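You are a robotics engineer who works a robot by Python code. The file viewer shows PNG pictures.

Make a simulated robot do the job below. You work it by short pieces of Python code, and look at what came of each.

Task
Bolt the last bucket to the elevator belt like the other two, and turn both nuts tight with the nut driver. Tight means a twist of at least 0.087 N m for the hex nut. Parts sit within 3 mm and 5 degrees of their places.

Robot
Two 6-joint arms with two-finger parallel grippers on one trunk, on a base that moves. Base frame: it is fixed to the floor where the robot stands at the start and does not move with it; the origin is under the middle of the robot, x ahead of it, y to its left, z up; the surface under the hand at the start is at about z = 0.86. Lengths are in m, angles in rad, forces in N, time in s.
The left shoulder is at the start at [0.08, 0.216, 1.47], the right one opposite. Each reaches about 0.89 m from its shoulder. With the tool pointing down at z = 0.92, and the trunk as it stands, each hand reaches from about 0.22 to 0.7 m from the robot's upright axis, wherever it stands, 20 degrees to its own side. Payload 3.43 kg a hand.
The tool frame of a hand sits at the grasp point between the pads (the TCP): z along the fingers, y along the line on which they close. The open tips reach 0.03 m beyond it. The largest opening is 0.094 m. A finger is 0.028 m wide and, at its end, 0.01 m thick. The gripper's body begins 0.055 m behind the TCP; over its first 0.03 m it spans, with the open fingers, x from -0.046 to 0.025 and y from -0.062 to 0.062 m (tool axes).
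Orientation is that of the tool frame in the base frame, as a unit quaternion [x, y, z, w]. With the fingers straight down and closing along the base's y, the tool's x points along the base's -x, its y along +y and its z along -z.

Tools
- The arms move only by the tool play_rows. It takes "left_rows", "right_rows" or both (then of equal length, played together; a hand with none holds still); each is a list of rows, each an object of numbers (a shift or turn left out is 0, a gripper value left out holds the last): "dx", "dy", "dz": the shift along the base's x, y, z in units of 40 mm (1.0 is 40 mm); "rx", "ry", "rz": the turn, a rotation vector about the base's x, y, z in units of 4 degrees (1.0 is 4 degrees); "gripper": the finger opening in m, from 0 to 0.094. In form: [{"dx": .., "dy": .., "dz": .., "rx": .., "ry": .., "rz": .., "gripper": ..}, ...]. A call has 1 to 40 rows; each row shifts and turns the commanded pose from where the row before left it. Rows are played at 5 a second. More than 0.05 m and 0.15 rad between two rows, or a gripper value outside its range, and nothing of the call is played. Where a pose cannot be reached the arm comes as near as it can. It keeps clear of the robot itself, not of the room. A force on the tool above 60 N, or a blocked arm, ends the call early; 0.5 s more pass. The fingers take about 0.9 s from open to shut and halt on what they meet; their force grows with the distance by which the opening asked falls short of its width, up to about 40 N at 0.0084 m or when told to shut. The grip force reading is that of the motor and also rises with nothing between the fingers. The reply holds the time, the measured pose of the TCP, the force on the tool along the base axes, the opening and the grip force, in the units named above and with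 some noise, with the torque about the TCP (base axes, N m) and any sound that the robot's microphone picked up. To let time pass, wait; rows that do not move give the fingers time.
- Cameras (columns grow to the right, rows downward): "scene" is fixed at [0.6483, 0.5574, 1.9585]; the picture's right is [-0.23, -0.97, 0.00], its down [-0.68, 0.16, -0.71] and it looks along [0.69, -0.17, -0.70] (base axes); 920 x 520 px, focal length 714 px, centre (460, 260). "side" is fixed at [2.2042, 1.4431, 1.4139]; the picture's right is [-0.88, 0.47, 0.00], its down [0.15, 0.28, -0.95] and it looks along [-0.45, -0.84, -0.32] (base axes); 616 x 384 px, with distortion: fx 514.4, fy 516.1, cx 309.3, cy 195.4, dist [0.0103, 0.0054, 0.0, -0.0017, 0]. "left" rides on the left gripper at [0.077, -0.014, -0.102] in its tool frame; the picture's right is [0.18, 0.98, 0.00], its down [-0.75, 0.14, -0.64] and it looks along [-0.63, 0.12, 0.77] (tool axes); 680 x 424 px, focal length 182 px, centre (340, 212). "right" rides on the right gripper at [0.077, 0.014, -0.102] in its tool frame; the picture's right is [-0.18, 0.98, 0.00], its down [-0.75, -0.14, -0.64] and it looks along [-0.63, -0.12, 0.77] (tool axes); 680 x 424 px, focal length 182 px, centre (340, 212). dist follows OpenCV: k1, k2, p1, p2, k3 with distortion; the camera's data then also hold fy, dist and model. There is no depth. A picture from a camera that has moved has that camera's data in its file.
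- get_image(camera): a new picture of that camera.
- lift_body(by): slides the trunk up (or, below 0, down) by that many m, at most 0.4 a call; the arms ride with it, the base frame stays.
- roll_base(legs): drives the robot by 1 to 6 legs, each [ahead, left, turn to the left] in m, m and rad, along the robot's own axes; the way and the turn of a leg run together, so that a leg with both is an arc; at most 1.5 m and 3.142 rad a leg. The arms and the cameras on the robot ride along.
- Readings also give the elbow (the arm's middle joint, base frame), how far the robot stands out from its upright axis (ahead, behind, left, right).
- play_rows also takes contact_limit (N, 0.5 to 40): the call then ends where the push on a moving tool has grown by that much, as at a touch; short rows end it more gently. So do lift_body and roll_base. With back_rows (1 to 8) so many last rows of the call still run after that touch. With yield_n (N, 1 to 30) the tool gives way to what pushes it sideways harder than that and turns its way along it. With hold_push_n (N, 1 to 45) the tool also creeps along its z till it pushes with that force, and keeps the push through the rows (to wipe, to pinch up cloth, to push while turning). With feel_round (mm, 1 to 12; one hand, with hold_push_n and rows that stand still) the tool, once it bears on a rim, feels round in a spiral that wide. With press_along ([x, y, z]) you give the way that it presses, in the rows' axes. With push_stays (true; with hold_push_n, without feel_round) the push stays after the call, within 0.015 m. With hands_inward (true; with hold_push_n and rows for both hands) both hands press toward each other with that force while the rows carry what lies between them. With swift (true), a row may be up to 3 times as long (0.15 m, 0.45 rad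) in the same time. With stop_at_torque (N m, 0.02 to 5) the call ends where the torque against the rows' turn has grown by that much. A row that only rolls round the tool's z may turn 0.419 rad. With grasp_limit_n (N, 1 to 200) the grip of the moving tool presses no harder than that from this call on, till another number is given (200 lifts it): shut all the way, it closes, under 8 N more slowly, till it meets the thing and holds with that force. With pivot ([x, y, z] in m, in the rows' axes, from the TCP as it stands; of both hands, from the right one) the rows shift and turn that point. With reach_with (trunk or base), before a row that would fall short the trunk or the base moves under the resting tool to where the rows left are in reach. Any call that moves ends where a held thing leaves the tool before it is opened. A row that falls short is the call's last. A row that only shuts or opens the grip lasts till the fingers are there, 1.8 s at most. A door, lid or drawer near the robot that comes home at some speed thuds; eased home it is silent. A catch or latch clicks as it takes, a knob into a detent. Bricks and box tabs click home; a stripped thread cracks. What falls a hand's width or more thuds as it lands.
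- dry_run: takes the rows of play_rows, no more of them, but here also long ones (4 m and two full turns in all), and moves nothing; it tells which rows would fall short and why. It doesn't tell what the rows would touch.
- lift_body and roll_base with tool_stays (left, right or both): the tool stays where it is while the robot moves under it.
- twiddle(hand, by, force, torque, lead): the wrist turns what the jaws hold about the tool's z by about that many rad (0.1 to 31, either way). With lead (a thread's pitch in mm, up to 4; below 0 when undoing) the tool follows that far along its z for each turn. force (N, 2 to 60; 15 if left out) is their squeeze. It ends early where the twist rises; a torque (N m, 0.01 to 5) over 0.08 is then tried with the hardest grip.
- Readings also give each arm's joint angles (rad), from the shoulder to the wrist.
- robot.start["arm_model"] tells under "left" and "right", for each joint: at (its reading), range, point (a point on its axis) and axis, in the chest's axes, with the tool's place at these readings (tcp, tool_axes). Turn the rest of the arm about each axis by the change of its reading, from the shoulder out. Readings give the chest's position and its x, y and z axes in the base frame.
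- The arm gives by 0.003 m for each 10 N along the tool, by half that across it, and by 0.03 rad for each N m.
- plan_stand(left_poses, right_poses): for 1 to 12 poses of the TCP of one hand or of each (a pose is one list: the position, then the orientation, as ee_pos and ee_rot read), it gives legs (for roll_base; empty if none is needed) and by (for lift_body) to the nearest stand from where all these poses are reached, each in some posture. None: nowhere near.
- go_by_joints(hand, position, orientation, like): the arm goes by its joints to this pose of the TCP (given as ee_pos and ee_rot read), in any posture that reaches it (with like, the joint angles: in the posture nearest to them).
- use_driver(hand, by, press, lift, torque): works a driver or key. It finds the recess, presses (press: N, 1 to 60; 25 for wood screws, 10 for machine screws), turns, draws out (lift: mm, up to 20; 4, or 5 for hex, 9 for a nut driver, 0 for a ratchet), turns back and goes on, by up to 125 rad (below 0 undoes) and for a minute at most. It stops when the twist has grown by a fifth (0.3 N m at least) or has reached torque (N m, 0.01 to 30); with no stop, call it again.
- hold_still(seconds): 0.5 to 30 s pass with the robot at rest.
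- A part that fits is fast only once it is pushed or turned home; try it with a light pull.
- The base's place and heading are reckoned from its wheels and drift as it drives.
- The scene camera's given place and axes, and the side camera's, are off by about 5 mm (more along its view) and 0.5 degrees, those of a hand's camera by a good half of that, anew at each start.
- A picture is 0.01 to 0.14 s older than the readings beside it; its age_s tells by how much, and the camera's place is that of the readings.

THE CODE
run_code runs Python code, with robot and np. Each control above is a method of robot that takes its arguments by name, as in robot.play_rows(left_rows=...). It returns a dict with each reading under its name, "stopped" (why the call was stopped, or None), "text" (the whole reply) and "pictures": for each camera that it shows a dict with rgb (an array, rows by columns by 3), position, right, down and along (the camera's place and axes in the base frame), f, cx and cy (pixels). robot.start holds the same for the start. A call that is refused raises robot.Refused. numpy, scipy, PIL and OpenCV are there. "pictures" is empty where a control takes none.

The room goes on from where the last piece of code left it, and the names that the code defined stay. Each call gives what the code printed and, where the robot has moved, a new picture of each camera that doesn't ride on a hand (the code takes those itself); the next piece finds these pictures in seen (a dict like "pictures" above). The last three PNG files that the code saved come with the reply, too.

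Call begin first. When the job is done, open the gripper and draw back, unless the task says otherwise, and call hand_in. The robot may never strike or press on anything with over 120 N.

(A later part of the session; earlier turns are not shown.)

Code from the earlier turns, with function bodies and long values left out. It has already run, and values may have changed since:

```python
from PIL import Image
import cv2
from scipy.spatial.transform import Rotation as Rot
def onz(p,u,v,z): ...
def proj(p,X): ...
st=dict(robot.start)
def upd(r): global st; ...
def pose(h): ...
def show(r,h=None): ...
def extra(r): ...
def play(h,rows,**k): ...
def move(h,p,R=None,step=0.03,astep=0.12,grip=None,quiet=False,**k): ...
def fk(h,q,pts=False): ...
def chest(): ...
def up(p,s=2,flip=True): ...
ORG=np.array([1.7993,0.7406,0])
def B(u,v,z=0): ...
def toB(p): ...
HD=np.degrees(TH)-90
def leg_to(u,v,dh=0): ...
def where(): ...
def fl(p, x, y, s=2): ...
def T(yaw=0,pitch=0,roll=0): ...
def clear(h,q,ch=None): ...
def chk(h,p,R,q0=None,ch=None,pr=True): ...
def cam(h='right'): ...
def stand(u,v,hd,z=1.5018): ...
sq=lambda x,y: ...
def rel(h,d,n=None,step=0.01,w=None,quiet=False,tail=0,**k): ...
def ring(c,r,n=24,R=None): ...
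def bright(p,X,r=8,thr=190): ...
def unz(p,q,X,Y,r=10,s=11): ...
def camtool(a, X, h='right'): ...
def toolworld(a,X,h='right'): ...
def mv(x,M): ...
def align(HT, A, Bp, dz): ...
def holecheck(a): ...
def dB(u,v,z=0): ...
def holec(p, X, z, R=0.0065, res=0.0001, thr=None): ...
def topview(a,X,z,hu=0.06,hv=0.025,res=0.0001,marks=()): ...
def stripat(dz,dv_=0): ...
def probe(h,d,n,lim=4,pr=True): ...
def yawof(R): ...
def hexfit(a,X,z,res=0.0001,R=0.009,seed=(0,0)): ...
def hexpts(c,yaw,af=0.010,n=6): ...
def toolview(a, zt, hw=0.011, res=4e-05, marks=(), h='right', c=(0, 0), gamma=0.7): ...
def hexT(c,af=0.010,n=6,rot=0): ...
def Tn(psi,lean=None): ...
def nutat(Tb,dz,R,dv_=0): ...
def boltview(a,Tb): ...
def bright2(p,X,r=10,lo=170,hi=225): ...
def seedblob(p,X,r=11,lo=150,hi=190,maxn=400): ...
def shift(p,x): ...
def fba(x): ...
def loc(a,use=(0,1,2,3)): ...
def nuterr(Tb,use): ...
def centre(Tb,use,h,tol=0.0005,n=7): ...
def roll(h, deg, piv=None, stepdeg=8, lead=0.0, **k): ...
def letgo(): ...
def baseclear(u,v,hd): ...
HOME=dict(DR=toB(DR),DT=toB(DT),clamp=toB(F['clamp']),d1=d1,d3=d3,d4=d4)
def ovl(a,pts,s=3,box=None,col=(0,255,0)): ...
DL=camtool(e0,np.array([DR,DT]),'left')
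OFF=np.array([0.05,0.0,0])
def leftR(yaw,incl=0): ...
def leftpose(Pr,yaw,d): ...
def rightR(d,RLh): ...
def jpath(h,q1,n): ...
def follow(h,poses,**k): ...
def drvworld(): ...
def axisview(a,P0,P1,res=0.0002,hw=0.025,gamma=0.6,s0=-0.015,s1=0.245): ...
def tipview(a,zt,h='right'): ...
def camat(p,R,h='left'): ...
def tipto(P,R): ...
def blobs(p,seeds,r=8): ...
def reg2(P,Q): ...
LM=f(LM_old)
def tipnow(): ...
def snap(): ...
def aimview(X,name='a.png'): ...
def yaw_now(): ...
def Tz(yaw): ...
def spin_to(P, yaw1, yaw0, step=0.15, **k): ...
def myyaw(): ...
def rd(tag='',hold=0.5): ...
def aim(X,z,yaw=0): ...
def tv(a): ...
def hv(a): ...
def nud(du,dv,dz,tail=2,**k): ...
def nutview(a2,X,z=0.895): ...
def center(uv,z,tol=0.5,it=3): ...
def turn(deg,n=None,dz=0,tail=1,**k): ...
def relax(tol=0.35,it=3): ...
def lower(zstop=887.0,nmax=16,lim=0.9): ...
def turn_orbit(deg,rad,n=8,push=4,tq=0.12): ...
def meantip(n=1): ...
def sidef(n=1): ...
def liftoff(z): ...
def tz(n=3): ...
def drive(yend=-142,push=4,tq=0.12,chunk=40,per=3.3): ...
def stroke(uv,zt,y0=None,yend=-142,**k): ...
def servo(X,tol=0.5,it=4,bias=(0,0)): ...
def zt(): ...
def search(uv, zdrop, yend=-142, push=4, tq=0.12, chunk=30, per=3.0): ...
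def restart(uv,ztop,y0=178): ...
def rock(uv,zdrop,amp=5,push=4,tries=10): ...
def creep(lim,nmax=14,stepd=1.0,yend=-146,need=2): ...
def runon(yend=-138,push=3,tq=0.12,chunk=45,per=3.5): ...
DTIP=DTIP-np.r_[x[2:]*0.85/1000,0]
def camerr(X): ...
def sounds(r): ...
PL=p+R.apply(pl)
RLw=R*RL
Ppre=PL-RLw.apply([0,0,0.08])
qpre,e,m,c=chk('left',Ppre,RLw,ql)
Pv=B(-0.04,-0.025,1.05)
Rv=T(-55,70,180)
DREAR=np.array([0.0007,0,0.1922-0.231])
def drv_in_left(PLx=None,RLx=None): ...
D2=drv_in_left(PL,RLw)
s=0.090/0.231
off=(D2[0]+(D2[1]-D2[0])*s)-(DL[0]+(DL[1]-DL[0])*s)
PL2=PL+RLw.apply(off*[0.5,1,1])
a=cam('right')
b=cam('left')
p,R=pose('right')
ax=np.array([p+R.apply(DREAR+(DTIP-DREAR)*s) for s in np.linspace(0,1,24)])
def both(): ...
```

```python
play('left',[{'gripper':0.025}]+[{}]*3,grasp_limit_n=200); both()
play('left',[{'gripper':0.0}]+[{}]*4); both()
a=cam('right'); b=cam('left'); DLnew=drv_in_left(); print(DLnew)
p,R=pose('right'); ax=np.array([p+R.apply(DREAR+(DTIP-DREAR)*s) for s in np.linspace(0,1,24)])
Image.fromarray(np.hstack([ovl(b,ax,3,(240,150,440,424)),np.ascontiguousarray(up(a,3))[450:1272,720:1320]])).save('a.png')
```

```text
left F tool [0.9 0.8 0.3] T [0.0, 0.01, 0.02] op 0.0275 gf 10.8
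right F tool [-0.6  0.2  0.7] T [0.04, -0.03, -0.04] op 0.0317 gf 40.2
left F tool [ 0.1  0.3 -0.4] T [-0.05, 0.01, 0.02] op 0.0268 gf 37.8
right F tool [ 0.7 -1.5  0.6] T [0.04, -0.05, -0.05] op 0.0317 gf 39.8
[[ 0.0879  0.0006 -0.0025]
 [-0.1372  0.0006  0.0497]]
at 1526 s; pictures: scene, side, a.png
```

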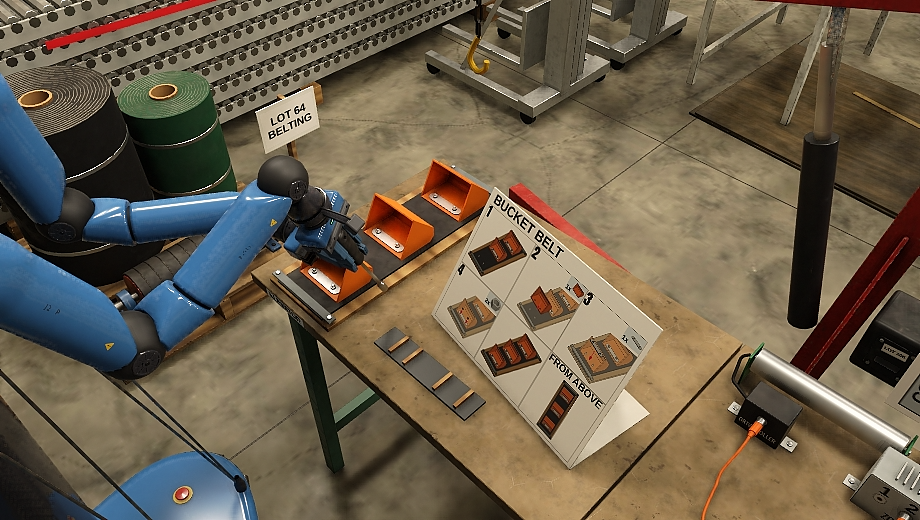

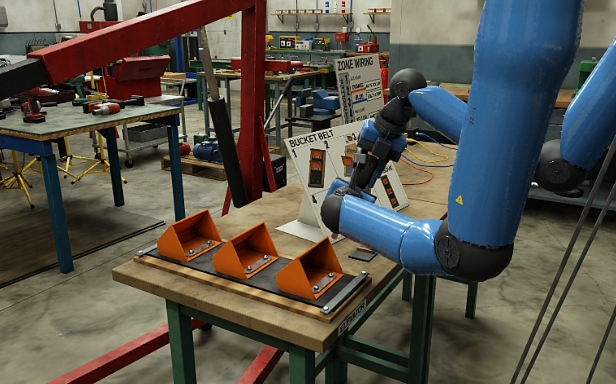

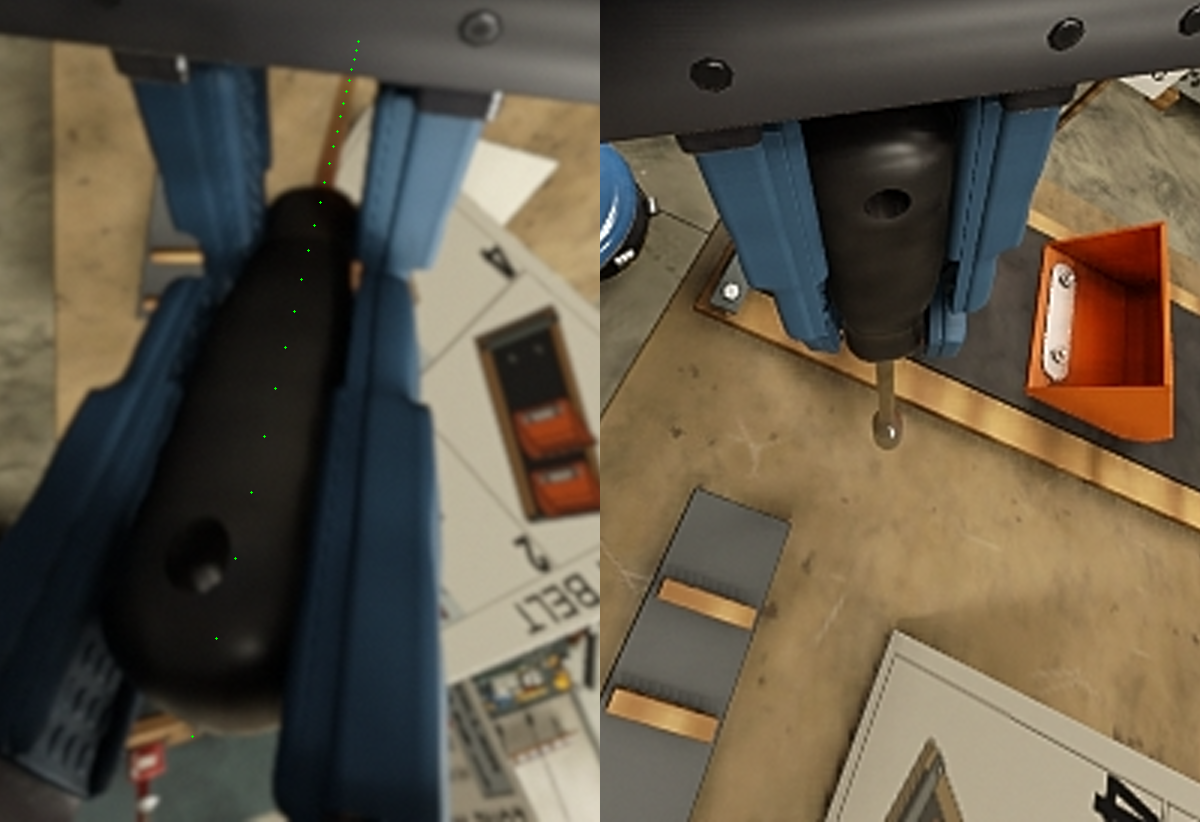

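```python
DL_old=DL.copy(); DL=DLnew.copy()
play('right',[{'gripper':0.037}]+[{}]*3); both()
play('right',[{'gripper':0.05}]+[{}]*3); both()
Rr=pose('right')[1]
r=rel('right',Rr.apply([0,0,-0.03]),n=6,contact_limit=5)
b=cam('left'); ax=np.array([drvworld()[0]+(drvworld()[1]-drvworld()[0])*s for s in np.linspace(0,1,24)])
a=cam('right')
Image.fromarray(np.hstack([ovl(b,ax,3,(240,150,440,424)),ovl(a,ax,3,(240,150,440,424))])).save('a.png')
```

```text
left F tool [ 0.1  0.1 -0. ] T [0.01, -0.01, 0.01] op 0.0268 gf 38.7
right F tool [-0.   0.5  0.4] T [-0.02, -0.03, 0.02] op 0.0375 gf 0.1
left F tool [-0.9 -0.6  0.6] T [0.0, -0.01, -0.03] op 0.0268 gf 37.7
right F tool [ 1.3  0.2 -0.2] T [0.03, 0.0, 0.0] op 0.0506 gf 0.0
t 1531.5 stopped None
  right [1.5977 0.5747 1.1316] [-0.487  0.847 -0.214  0.008] F [-0.6, -0.4, 0.9] T [0.01, 0.01, 0.0] op 0.0506 gf 0.1 q [-0.421, 0.288, 0.0, 1.895, -0.028, -1.751, -2.0]
  >> right joints allow a turn about the tool's z of: [4.887, -0.873]
at 1532 s; pictures: scene, side, a.png
```

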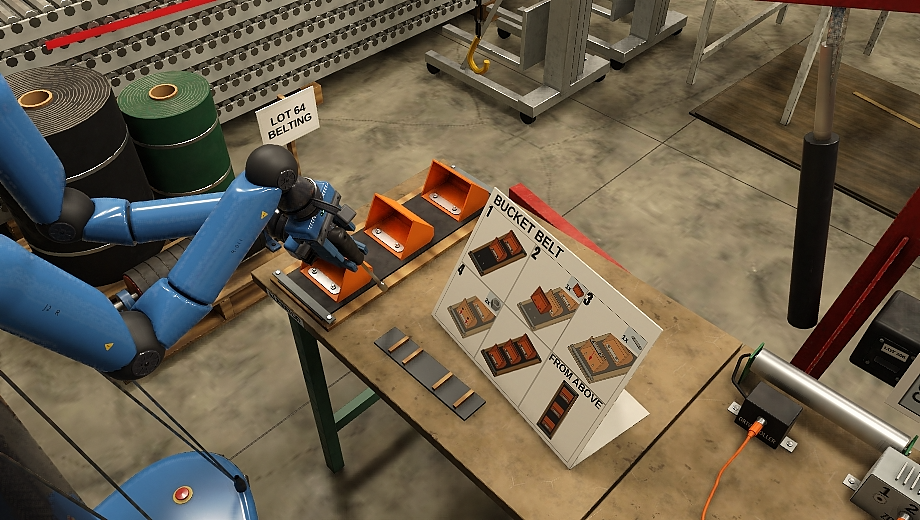

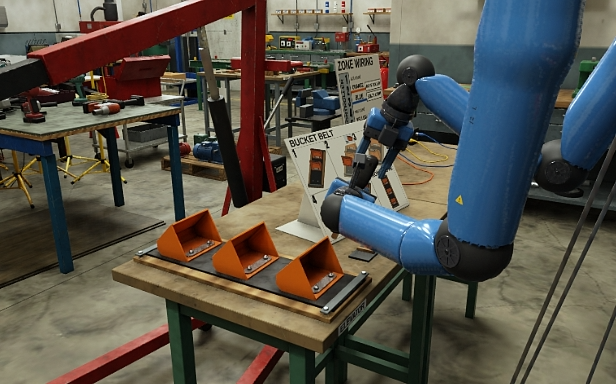

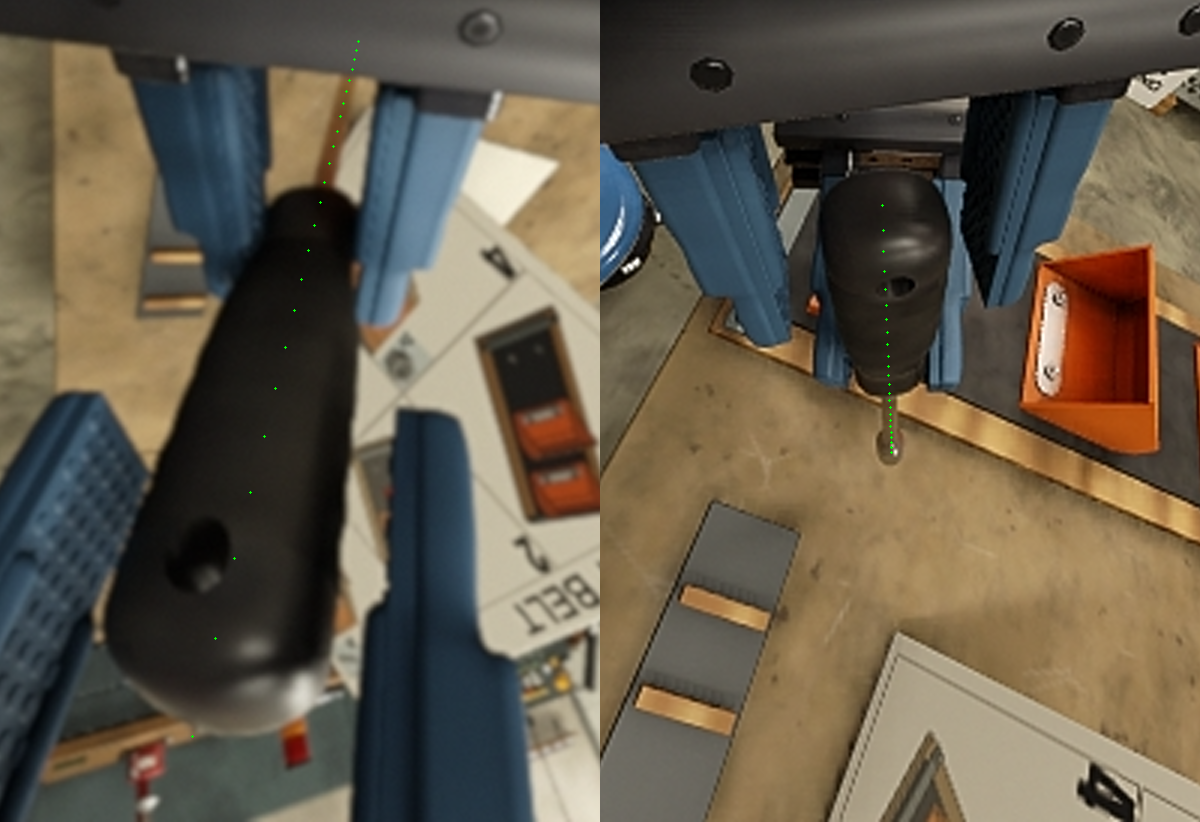

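```python
r=rel('right',Rr.apply([0,0,-0.06]),n=6,contact_limit=6)
where(); print(OFF)
cp,cR=chest()
def fkw(h,q,ch=None):
    cp,cR=chest() if ch is None else ch
    p,R=fk(h,q); return cR.apply(p)+cp,cR*R
Ppark=B(-0.45,-0.0,1.25); Rpark=T(-20,42)
qpark,e,m,c=chk('right',Ppark,Rpark,[0,0.3,0,2.0,0,-1.5,0])
for p,R in jpath('right',qpark,6): print('  R',toB(p),'tips',toB(p+R.apply([0,0,0.03])),'cam',toB(p+R.apply([0.085,0,-0.11])))
for s_ in ((-0.062,-0.47,-45),(-0.32,-0.42,-45),(-0.323,-0.252,-45)):
    ch=stand(*s_); print(s_,toB(fkw('right',qpark,ch)[0]),{k:round(float(v),3) for k,v in clear('right',qpark,ch).items()})
print('driver',toB(drvworld()))
Pc=B(-0.1,0.3,1.11); Rc=T(-20,16)
qc,e,m,c=chk('left',Pc,Rc,[-0.29,0.63,0,1.23,0.04,-1.585,-0.14])
for p,R in jpath('left',qc,10): print('  L',toB(p),'drv',toB(p+R.apply(DL)).round(3).tolist(),'cam',toB(p+R.apply([0.085,0,-0.11])))
for s_ in ((-0.062,-0.47,-32),(-0.062,-0.47,-45),(-0.2,-0.445,-45),(-0.32,-0.42,-45)):
    chk('left',Pc,Rc,qc,stand(*s_))
```

```text
t 1534.3 stopped None
  right [1.5862 0.5948 1.1858] [-0.487  0.847 -0.214  0.008] F [0.0, 0.3, 0.1] T [0.0, -0.03, -0.02] op 0.0506 gf 0.0 q [-0.424, 0.314, 0.0, 2.059, -0.031, -1.941, -2.002]
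  >> right joints allow a turn about the tool's z of: [4.887, -0.873]
robot uv [-0.0614 -0.4698] rel heading -19.92 chest z 1.5012 [-0.833, 0.007]
[0.05 0.   0.  ]
[-0.45 -0.    1.25] [-0.0243  0.2998  0.      2.2183 -0.0185 -1.7854  0.0161] err 0.0000 margin 0.22 {'upper': 0.53, 'fore': 0.472, 'hand': 0.32, 'cam': 0.419, 'tip': 0.241}
  R [-0.29    0.0154  1.1947] tips [-0.2907  0.0293  1.1682] cam [-0.3722 -0.0294  1.2975]
  R [-0.322   0.0174  1.2052] tips [-0.3236  0.0326  1.1793] cam [-0.3973 -0.0619  1.2911]
  R [-0.3543  0.0169  1.2159] tips [-0.357   0.0332  1.1909] cam [-0.4097 -0.0913  1.2834]
  R [-0.3865  0.0138  1.227 ] tips [-0.3905  0.0311  1.2028] cam [-0.4121 -0.1135  1.2766]
  R [-0.4185  0.0082  1.2384] tips [-0.4238  0.0264  1.2151] cam [-0.4084 -0.126   1.2731]
  R [-0.45  0.    1.25] tips [-0.4569  0.0189  1.2277] cam [-0.4032 -0.1285  1.2749]
(-0.062, -0.47, -45) [-0.6149 -0.2103  1.2507] {'upper': 0.639, 'fore': 0.608, 'hand': 0.471, 'cam': 0.556, 'tip': 0.4}
(-0.32, -0.42, -45) [-0.8729 -0.1603  1.2507] {'upper': 0.556, 'fore': 0.536, 'hand': 0.419, 'cam': 0.488, 'tip': 0.369}
(-0.323, -0.252, -45) [-0.8759  0.0077  1.2507] {'upper': 0.411, 'fore': 0.393, 'hand': 0.275, 'cam': 0.341, 'tip': 0.232}
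driver [[-0.2591  0.0338  1.139 ]
 [-0.2531  0.1287  0.9285]]
[-0.1   0.3   1.11] [ 0.0137  0.7925  0.      1.0001  0.0046 -1.5134 -0.0159] err 0.0000 margin 0.49 {'upper': 0.483, 'fore': 0.278, 'hand': 0.19, 'cam': 0.282, 'tip': 0.173}
  L [-0.2472  0.0828  1.053 ] drv [[-0.274, 0.035, 1.122], [-0.247, 0.169, 0.935]] cam [-0.1729  0.0067  1.1425]
  L [-0.251   0.1032  1.0477] drv [[-0.283, 0.042, 1.102], [-0.243, 0.209, 0.948]] cam [-0.1834  0.0179  1.1342]
  L [-0.2496  0.1256  1.0432] drv [[-0.283, 0.053, 1.081], [-0.238, 0.248, 0.964]] cam [-0.1871  0.0326  1.1255]
  L [-0.2428  0.1498  1.0403] drv [[-0.273, 0.07, 1.061], [-0.232, 0.283, 0.982]] cam [-0.184   0.0509  1.1183]
  L [-0.2306  0.1756  1.0402] drv [[-0.255, 0.091, 1.046], [-0.226, 0.316, 1.001]] cam [-0.1744  0.0725  1.1147]
  L [-0.213   0.2021  1.0438] drv [[-0.228, 0.116, 1.036], [-0.218, 0.346, 1.021]] cam [-0.159   0.0964  1.1162]
  L [-0.1906  0.2287  1.052 ] drv [[-0.195, 0.143, 1.035], [-0.207, 0.373, 1.041]] cam [-0.1387  0.1218  1.1241]
  L [-0.1637  0.2546  1.0655] drv [[-0.156, 0.17, 1.043], [-0.192, 0.398, 1.06]] cam [-0.1148  0.1473  1.1393]
  L [-0.1333  0.2786  1.0848] drv [[-0.114, 0.196, 1.06], [-0.173, 0.419, 1.08]] cam [-0.0887  0.172   1.1621]
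  L [-0.1   0.3   1.11] drv [[-0.07, 0.22, 1.088], [-0.149, 0.437, 1.1]] cam [-0.0617  0.1947  1.1923]
[-0.1   0.3   1.11] [ 0.2692  0.6434  0.      1.273   0.0165 -1.6377 -0.0561] err 0.0000 margin 0.37 {'upper': 0.455, 'fore': 0.278, 'hand': 0.19, 'cam': 0.282, 'tip': 0.173}
[-0.1   0.3   1.11] [ 0.5632  0.535   0.      1.463   0.0352 -1.721  -0.1166] err 0.0000 margin 0.29 {'upper': 0.43, 'fore': 0.278, 'hand': 0.19, 'cam': 0.282, 'tip': 0.173}
[-0.1   0.3   1.11] [ 0.8334  0.4358  0.      1.6288  0.1096 -1.8049 -0.3575] err 0.0000 margin 0.20 {'upper': 0.373, 'fore': 0.278, 'hand': 0.19, 'cam': 0.282, 'tip': 0.173}
[-0.1   0.3   1.11] [ 1.0883  0.4263  0.      1.6444  0.1743 -1.8427 -0.5857] err 0.0000 margin 0.16 {'upper': 0.326, 'fore': 0.272, 'hand': 0.19, 'cam': 0.282, 'tip': 0.173}
at 1534 s; pictures: scene, side
```

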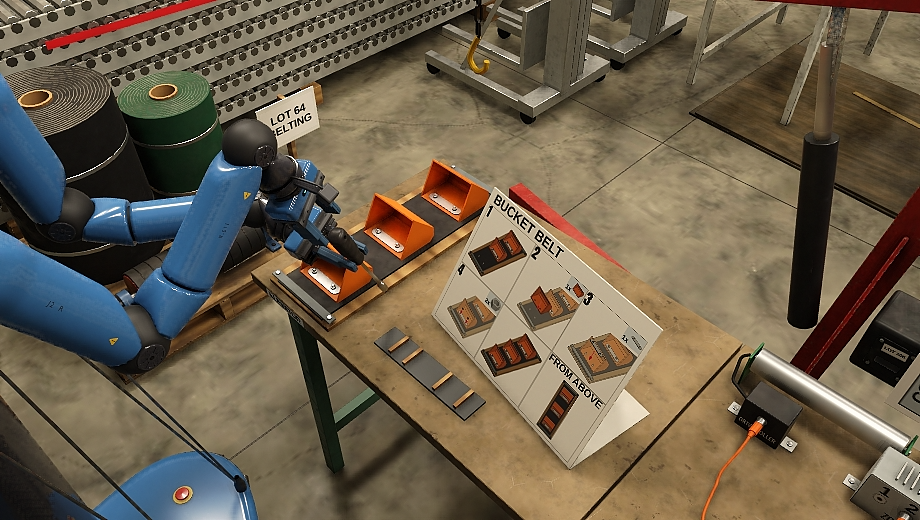

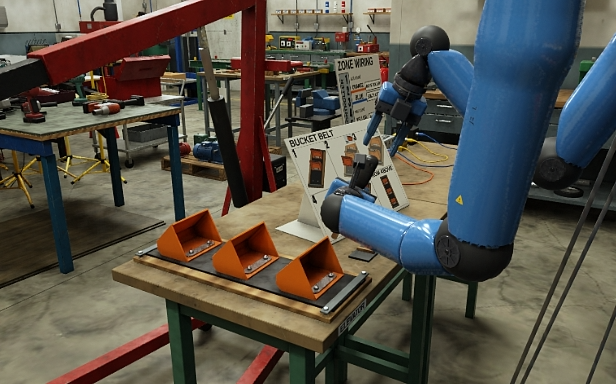

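```python
pth=jpath('right',qpark,12)
r=follow('right',[(p+[0,0,0.02*min(1,(i+1)/2)*(1-(i+1)/12)],R) for i,(p,R) in enumerate(pth)])
r=rel('left',[0,0,0.05],n=3,quiet=True)
pth=jpath('left',qc,20)
r=follow('left',[(p+[0,0,0.04*np.sin(np.pi*(i+1)/20)],R) for i,(p,R) in enumerate(pth)][:-1]+[(Pc,Rc)])
print(toB(drvworld()))
b=cam('left'); ax=np.array([drvworld()[0]+(drvworld()[1]-drvworld()[0])*s for s in np.linspace(0,1,24)])
Image.fromarray(ovl(b,ax,2)).save('a.png')
```

```text
t 1541.9 stopped None
  right [1.4147 0.5046 1.2495] [ 0.591  0.723 -0.228  0.276] F [0.1, 0.7, 0.3] T [0.03, -0.01, 0.03] op 0.0506 gf 0.1 q [-0.021, 0.295, 0.0, 2.222, -0.021, -1.785, 0.012]
  >> right joints allow a turn about the tool's z of: [2.967, -2.967]
t 1551.3 stopped None
  left [1.8703 0.4318 1.1091] [ 0.627  0.767 -0.088  0.104] F [-0.1, 1.2, -1.2] T [0.02, 0.0, 0.02] op 0.0268 gf 37.5 q [0.014, 0.789, 0.0, 1.004, 0.009, -1.518, -0.017]
  >> left joints allow a turn about the tool's z of: [2.967, -2.967]
[[-0.0715  0.2203  1.0878]
 [-0.151   0.437   1.0983]]
at 1551 s; pictures: scene, side, a.png
```

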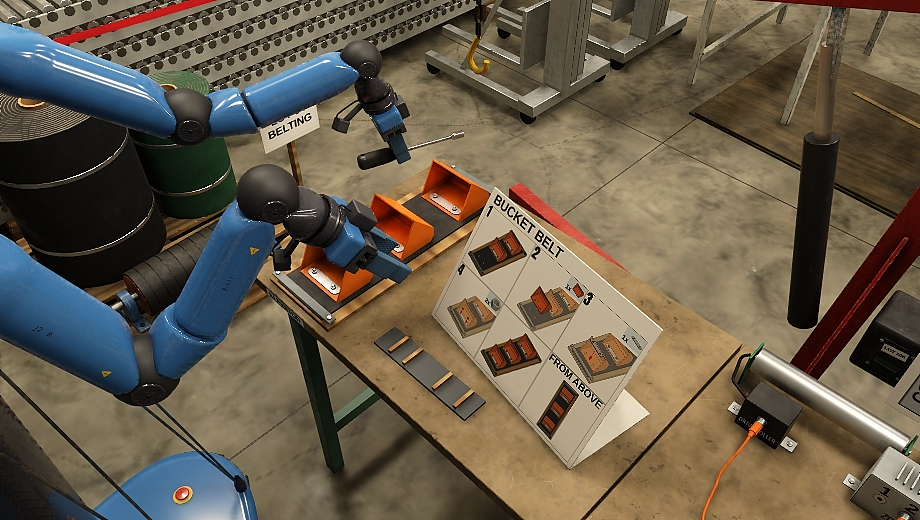

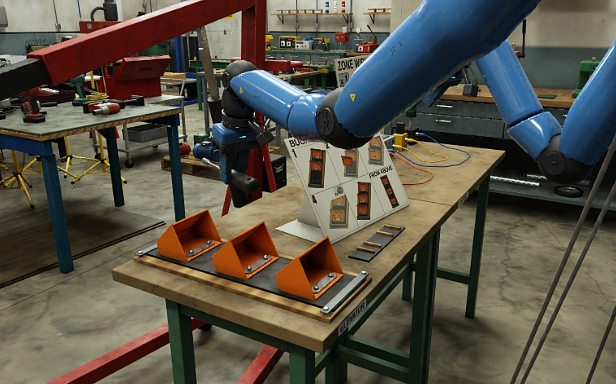

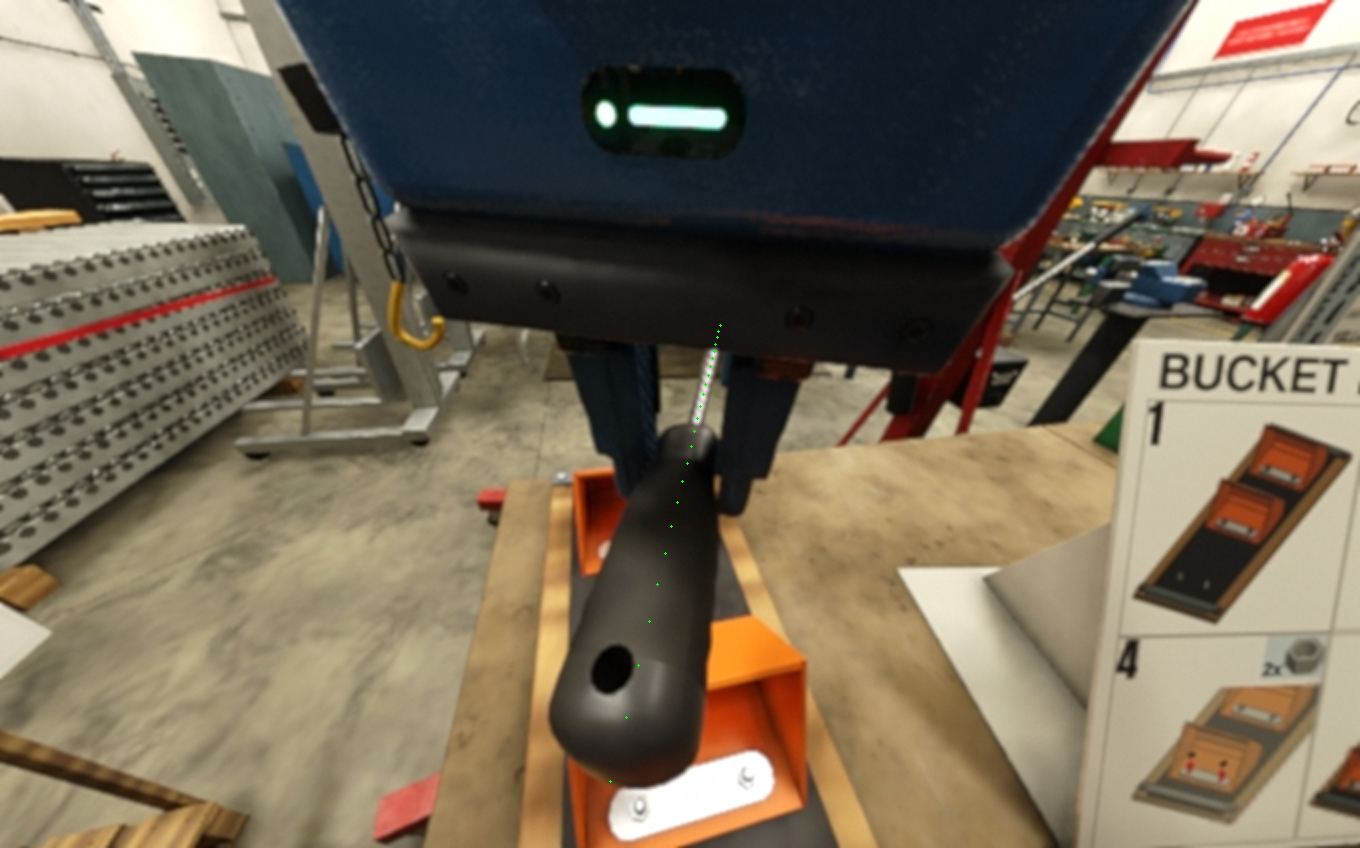

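```python
x,y,hd=st['robot x, y, heading']
r=upd(robot.roll_base(legs=[[0,0,float(np.radians(HD-45)-hd)]],tool_stays='left')); show(r); extra(r); where()
if not r['stopped']:
    r=upd(robot.roll_base(legs=[leg_to(-0.32,-0.43)],tool_stays='left')); show(r); extra(r); where()
print(toB(pose('left')[0]),toB(drvworld()))
```

```text
t 1555.3 stopped None
  left [1.8773 0.4368 1.1103] [ 0.622  0.771 -0.087  0.106] F [0.3, 0.4, -1.3] T [0.01, 0.02, 0.01] op 0.0268 gf 37.7 q [0.557, 0.534, 0.0, 1.464, 0.037, -1.726, -0.113]
  right [1.1715 0.5956 1.2491] [ 0.729  0.583 -0.281  0.221] F [0.2, 0.1, -0.1] T [-0.01, 0.01, 0.01] op 0.0506 gf 0.0 q [-0.023, 0.295, 0.0, 2.22, -0.021, -1.784, 0.01]
robot uv [-0.0604 -0.4707] rel heading -44.22 chest z 1.5012 [-0.833, 0.007]
t 1561.1 stopped None
  left [1.8818 0.4434 1.1105] [ 0.622  0.771 -0.088  0.105] F [0.3, 0.7, -0.9] T [0.04, 0.02, -0.02] op 0.0268 gf 38.3 q [1.08, 0.457, 0.0, 1.597, 0.173, -1.829, -0.583]
  right [0.9765 0.4269 1.2487] [ 0.728  0.585 -0.28   0.222] F [-0.3, 0.3, 0.5] T [-0.02, -0.03, -0.01] op 0.0506 gf 0.1 q [-0.023, 0.295, 0.0, 2.22, -0.021, -1.784, 0.01]
robot uv [-0.3164 -0.431 ] rel heading -43.87 chest z 1.5016 [-0.833, 0.007]
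[-0.0855  0.2964  1.1105] [[-0.0567  0.2161  1.0891]
 [-0.1334  0.4338  1.0999]]
at 1561 s; pictures: scene, side
```

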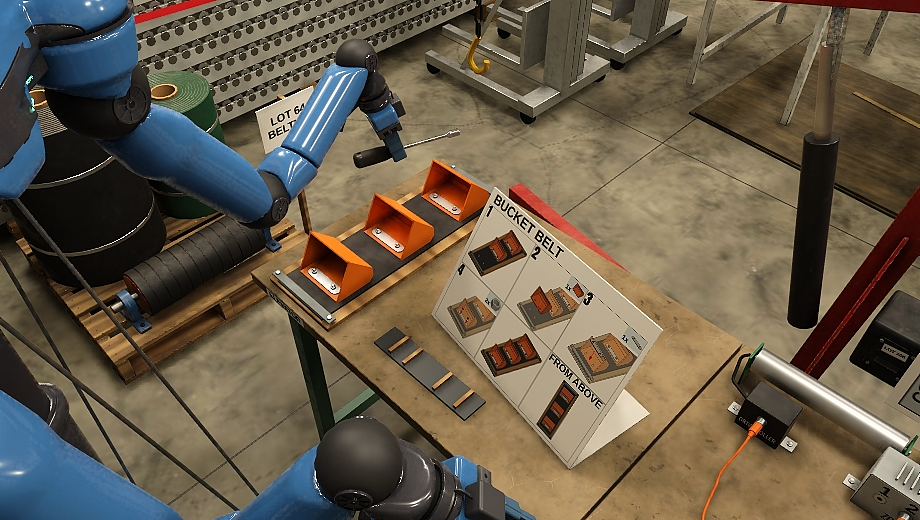

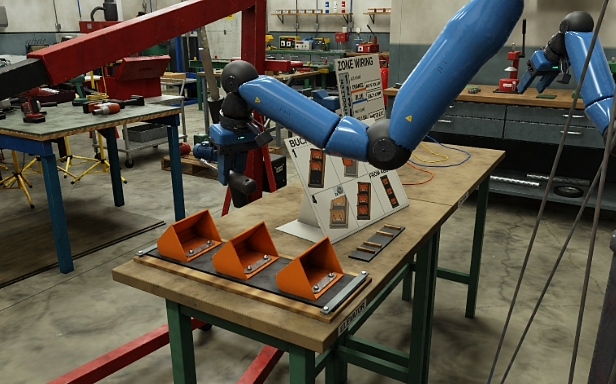

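```python
a=cam('right'); b=cam('left')
SC=B(-0.342,0.345,1.128); FC=B(*HOME['clamp'])
def mark(p,pts,s=2,flip=True):
    im=cv2.resize(p['rgb'],None,fx=s,fy=s,interpolation=cv2.INTER_CUBIC).copy()
    for q in proj(p,np.array(pts)): cv2.circle(im,(int(q[0]*s),int(q[1]*s)),4,(0,255,0),1)
    return np.ascontiguousarray(im[::-1,::-1] if flip else im)
Image.fromarray(mark(a,[SC,FC,*LM])).save('a.png'); Image.fromarray(mark(b,[SC,FC])).save('b.png')
```

```text
at 1561 s; pictures: a.png, b.png
```

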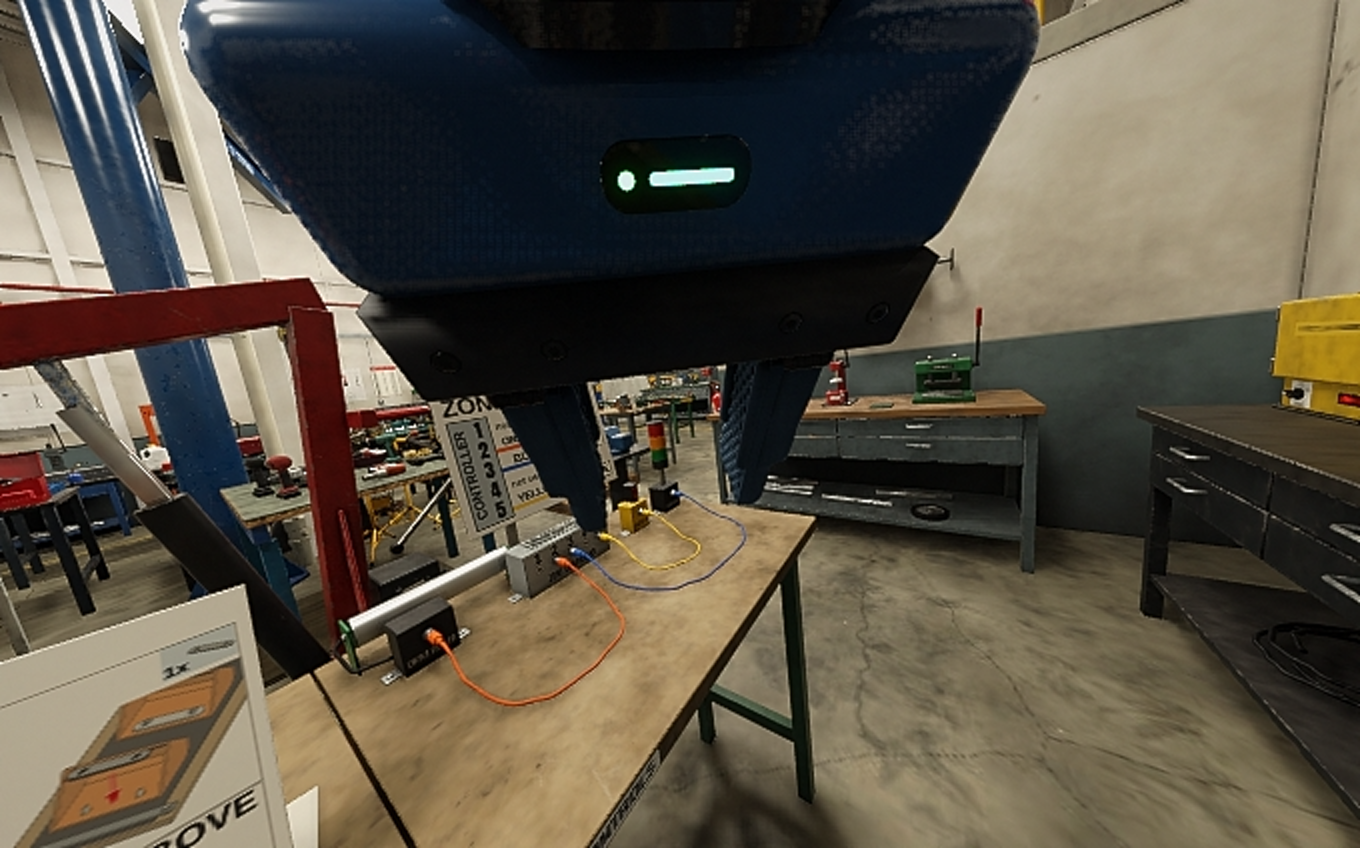

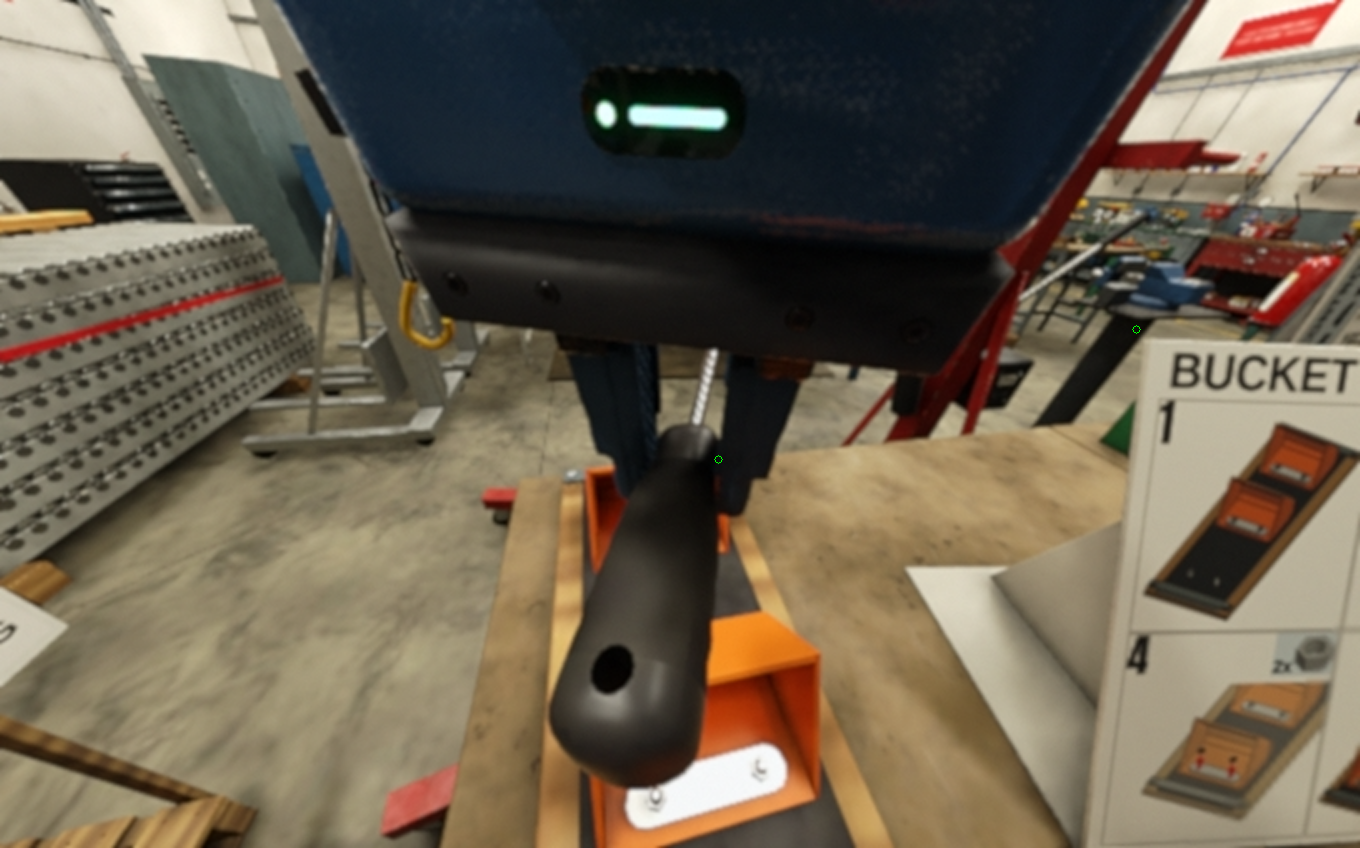

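```python
r=upd(robot.roll_base(legs=[leg_to(-0.323,-0.258)])); show(r); extra(r); where()
print(toB(pose('left')[0]),toB(drvworld()))
b=cam('left'); Image.fromarray(mark(b,[SC,FC,B(*HOME['DR']),B(*HOME['DT'])])).save('b.png')
Image.fromarray(np.vstack([mark(HOME[k],[SC,FC,B(*HOME['DR']),B(*HOME['DT'])],1) for k in ('d1','d3','d4')])).save('a.png')
for k in ('d1','d3','d4'): print(k,toB(HOME[k]['tcp'][0]),yawof(HOME[k]['tcp'][1]))
```

```text
t 1563.1 stopped None
  left [1.9724 0.2959 1.1113] [ 0.619  0.773 -0.088  0.107] F [-0.1, -0.1, -0.1] T [0.03, -0.01, -0.02] op 0.0268 gf 37.5 q [1.08, 0.456, 0.0, 1.597, 0.173, -1.829, -0.583]
  right [1.0671 0.2753 1.2497] [ 0.727  0.586 -0.28   0.223] F [-0.9, 0.1, 0.2] T [0.0, -0.02, 0.01] op 0.0506 gf 0.1 q [-0.023, 0.295, 0.0, 2.22, -0.021, -1.784, 0.01]
robot uv [-0.3208 -0.2553] rel heading -43.93 chest z 1.5021 [-0.833, 0.007]
[-0.0856  0.4695  1.1113] [[-0.0574  0.3891  1.0896]
 [-0.1324  0.6073  1.1012]]
d1 [-0.2406  0.4768  1.1224] -10.013869138439105
d3 [-0.3094  0.4998  0.9907] 0.658088821792461
d4 [-0.3105  0.4847  0.9696] -100.58455887385944
at 1563 s; pictures: scene, side, b.png, a.png
```

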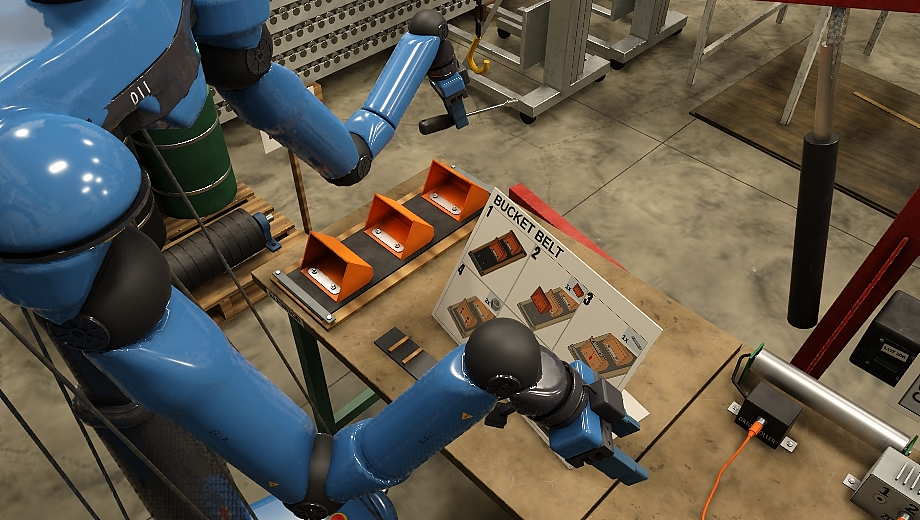

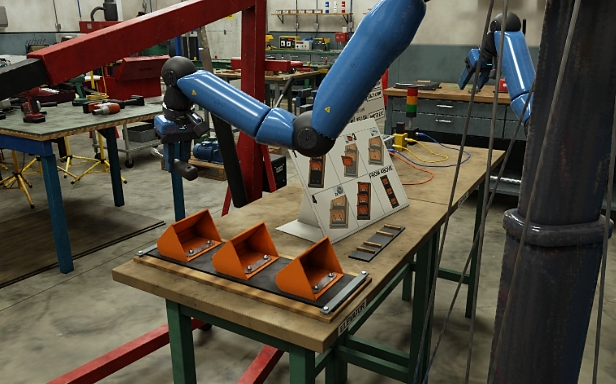

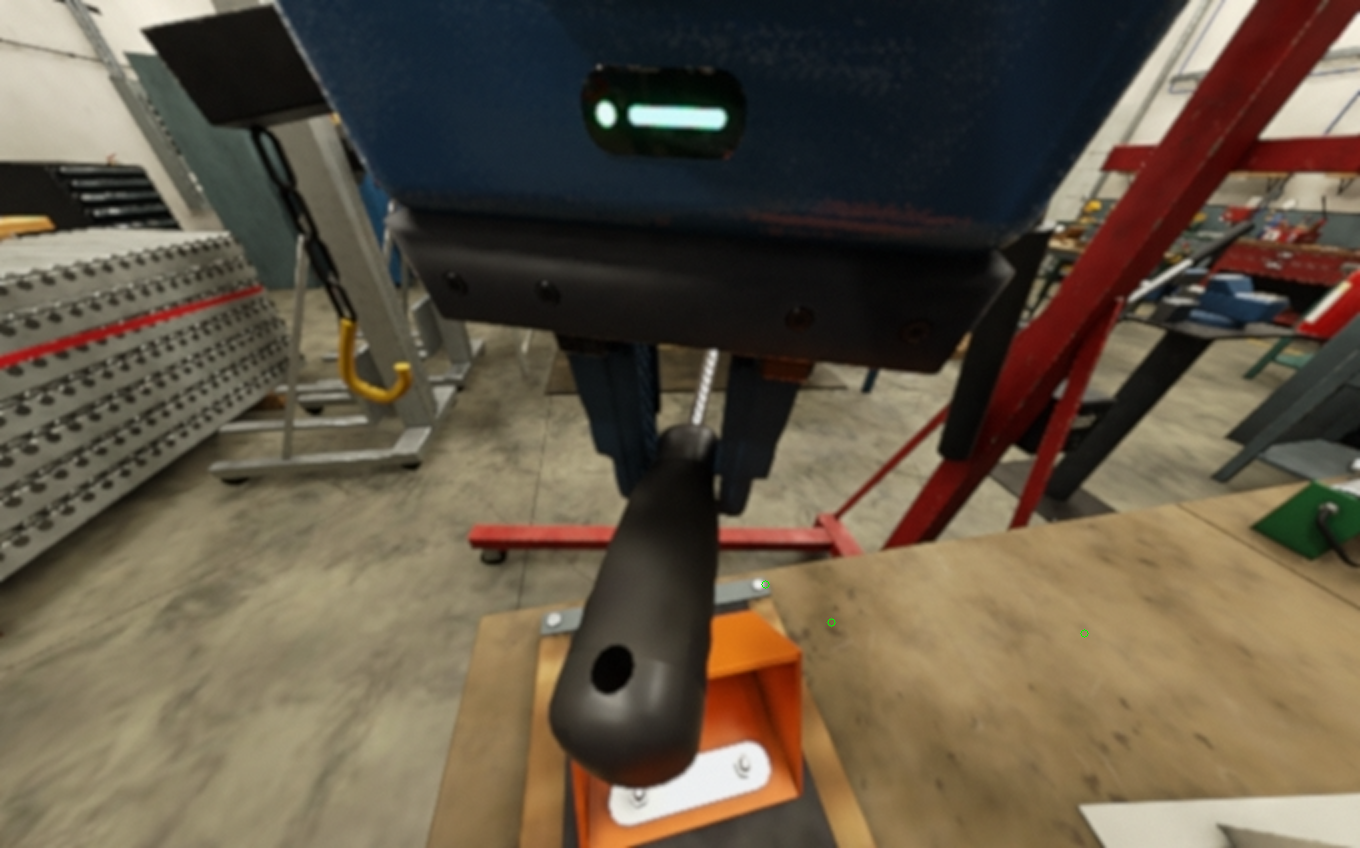

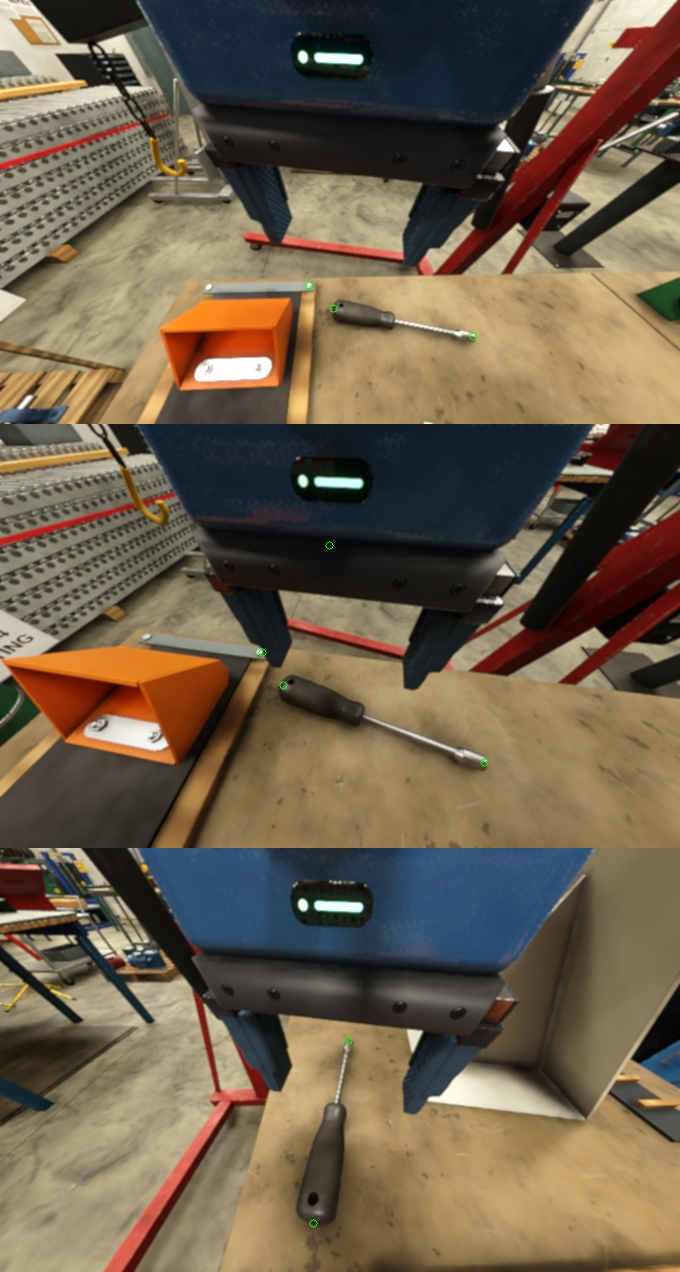

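```python
d1=HOME['d1']
def blobat(p,x,y,s,z=0.8874,r=8):
    X=onz(*fl(p,x,y,s),z); uv=seedblob(p,X,r,lo=160,hi=200); 
    return X if uv is None else onz(p,*uv,z)
zc_=0.886
o=[blobat(d1,208,287,1,zc_),blobat(d1,309,285,1,zc_)]; n=[blobat(b,554,620,2,zc_),blobat(b,759,584,2,zc_)]
print(toB(np.array(o)),toB(np.array(n)))
offH=np.mean(np.array(n)-np.array(o),0); print('offset',toB(ORG+offH))
OFF=np.array([0.049,0.012,0])+toB(ORG+offH)*[1,1,0]; print(OFF)
DRw=B(*HOME['DR'])+offH; DTw=B(*HOME['DT'])+offH
Rg=HOME['grasp'][1]
# turn the tool a little so that the driver in the hand lies as at home
a_=Rg.apply(DL[1]-DL[0]); a_/=np.linalg.norm(a_); d_=(DTw-DRw)/np.linalg.norm(DTw-DRw); w=np.cross(a_,d_); print(np.degrees(w))
Rg2=Rot.from_rotvec(w)*Rg; Pg=DRw-Rg2.apply(DL[0]); print(toB(Pg),'tips z',(Pg+Rg2.apply([[0.014,0.018,0.0286],[0.014,-0.018,0.0286],[-0.014,0,0.0286]]))[:,2])
q=None
for P,R in [(B(-0.18,0.48,1.10),T(-55,14)),(B(-0.26,0.488,1.06),T(-99,12)),(Pg+[0,0,0.10],Rg2),(Pg+[0,0,0.05],Rg2),(Pg,Rg2)]:
    q,e,m,c=chk('left',P,R,q); print('    drv',toB(P+R.apply(DL)).round(3).tolist())
```

```text
[[-0.0093  0.5361  0.886 ]
 [-0.1863  0.5427  0.886 ]] [[-0.0028  0.5337  0.886 ]
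 [-0.1789  0.5424  0.886 ]]
offset [ 0.0069 -0.0013  0.    ]
[0.0559 0.0107 0.    ]
[ 0.3779 -0.9328  0.3511]
[-0.3116  0.4902  0.8914] tips z [0.8607 0.8606 0.866 ]
[-0.18  0.48  1.1 ] [ 0.9209  0.4934  0.      1.5004  0.2295 -1.8796 -1.0339] err 0.0000 margin 0.13 {'upper': 0.191, 'fore': 0.164, 'hand': 0.148, 'cam': 0.229, 'tip': 0.148}
    drv [[-0.109, 0.431, 1.081], [-0.299, 0.564, 1.085]]
[-0.26   0.488  1.06 ] [ 0.7658  0.5765  0.      1.2361  0.2145 -1.8427 -1.6746] err 0.0000 margin 0.16 {'upper': 0.163, 'fore': 0.112, 'hand': 0.106, 'cam': 0.21, 'tip': 0.11}
    drv [[-0.175, 0.502, 1.044], [-0.403, 0.466, 1.04]]
[-0.3116  0.4902  0.9914] [ 0.666   0.5844  0.      1.0094  0.1933 -1.6035 -1.6221] err 0.0000 margin 0.40 {'upper': 0.152, 'fore': 0.059, 'hand': 0.093, 'cam': 0.18, 'tip': 0.111}
    drv [[-0.226, 0.504, 0.977], [-0.454, 0.469, 0.969]]
[-0.3116  0.4902  0.9414] [ 0.666   0.6249  0.      0.7789  0.1955 -1.417  -1.6588] err 0.0000 margin 0.59 {'upper': 0.147, 'fore': 0.044, 'hand': 0.097, 'cam': 0.188, 'tip': 0.134}
    drv [[-0.226, 0.504, 0.927], [-0.454, 0.469, 0.919]]
[-0.3116  0.4902  0.8914] [ 0.6658  0.8246  0.      0.2182  0.2213 -1.0586 -1.737 ] err 0.0016 margin 0.18 {'upper': 0.148, 'fore': 0.046, 'hand': 0.101, 'cam': 0.2, 'tip': 0.157}
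    drv [[-0.226, 0.504, 0.877], [-0.454, 0.469, 0.869]]
at 1563 s; pictures: none, as the robot has not moved
```

```python
Pg2=Pg+dB(0.003,-0.008,0)
for P,R in [(B(-0.18,0.48,1.10),T(-55,14)),(B(-0.26,0.485,1.06),T(-99,12))]:
    r=move('left',P,R,step=0.02,astep=0.08,quiet=True)
r=move('left',Pg2+[0,0,0.11],Rg2,step=0.015,astep=0.05,contact_limit=6)
if not r['stopped']: r=move('left',Pg2+[0,0,0.06],Rg2,step=0.01,contact_limit=6)
print(toB(drvworld()),clear('left',np.array(st['left_joint angles'])))
b=cam('left'); Image.fromarray(mark(b,[SC+offH,DRw,DTw])).save('b.png')
```

```text
t 1571.9 stopped None
  left [1.7895 0.1657 1.0031] [ 0.976  0.195 -0.096  0.021] F [-0.2, 0.5, -0.6] T [-0.01, -0.05, 0.03] op 0.0268 gf 37.7 q [0.67, 0.545, 0.0, 1.119, 0.197, -1.67, -1.614]
  >> left joints allow a turn about the tool's z of: [1.396, -4.538]
t 1575.1 stopped None
  left [1.7887 0.1694 0.9501] [ 0.976  0.195 -0.092  0.022] F [0.1, 0.6, -0.6] T [0.03, -0.03, 0.01] op 0.0268 gf 37.4 q [0.668, 0.55, 0.0, 0.948, 0.188, -1.501, -1.646]
  >> left joints allow a turn about the tool's z of: [1.222, -4.538]
[[-0.2227  0.4951  0.9361]
 [-0.4508  0.4593  0.9271]] {'upper': np.float64(0.15282085937329054), 'fore': np.float64(0.042681455170400215), 'hand': np.float64(0.0875189763629485), 'cam': np.float64(0.18018171913636166), 'tip': np.float64(0.12180363839647454)}
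at 1575 s; pictures: scene, side, b.png
```

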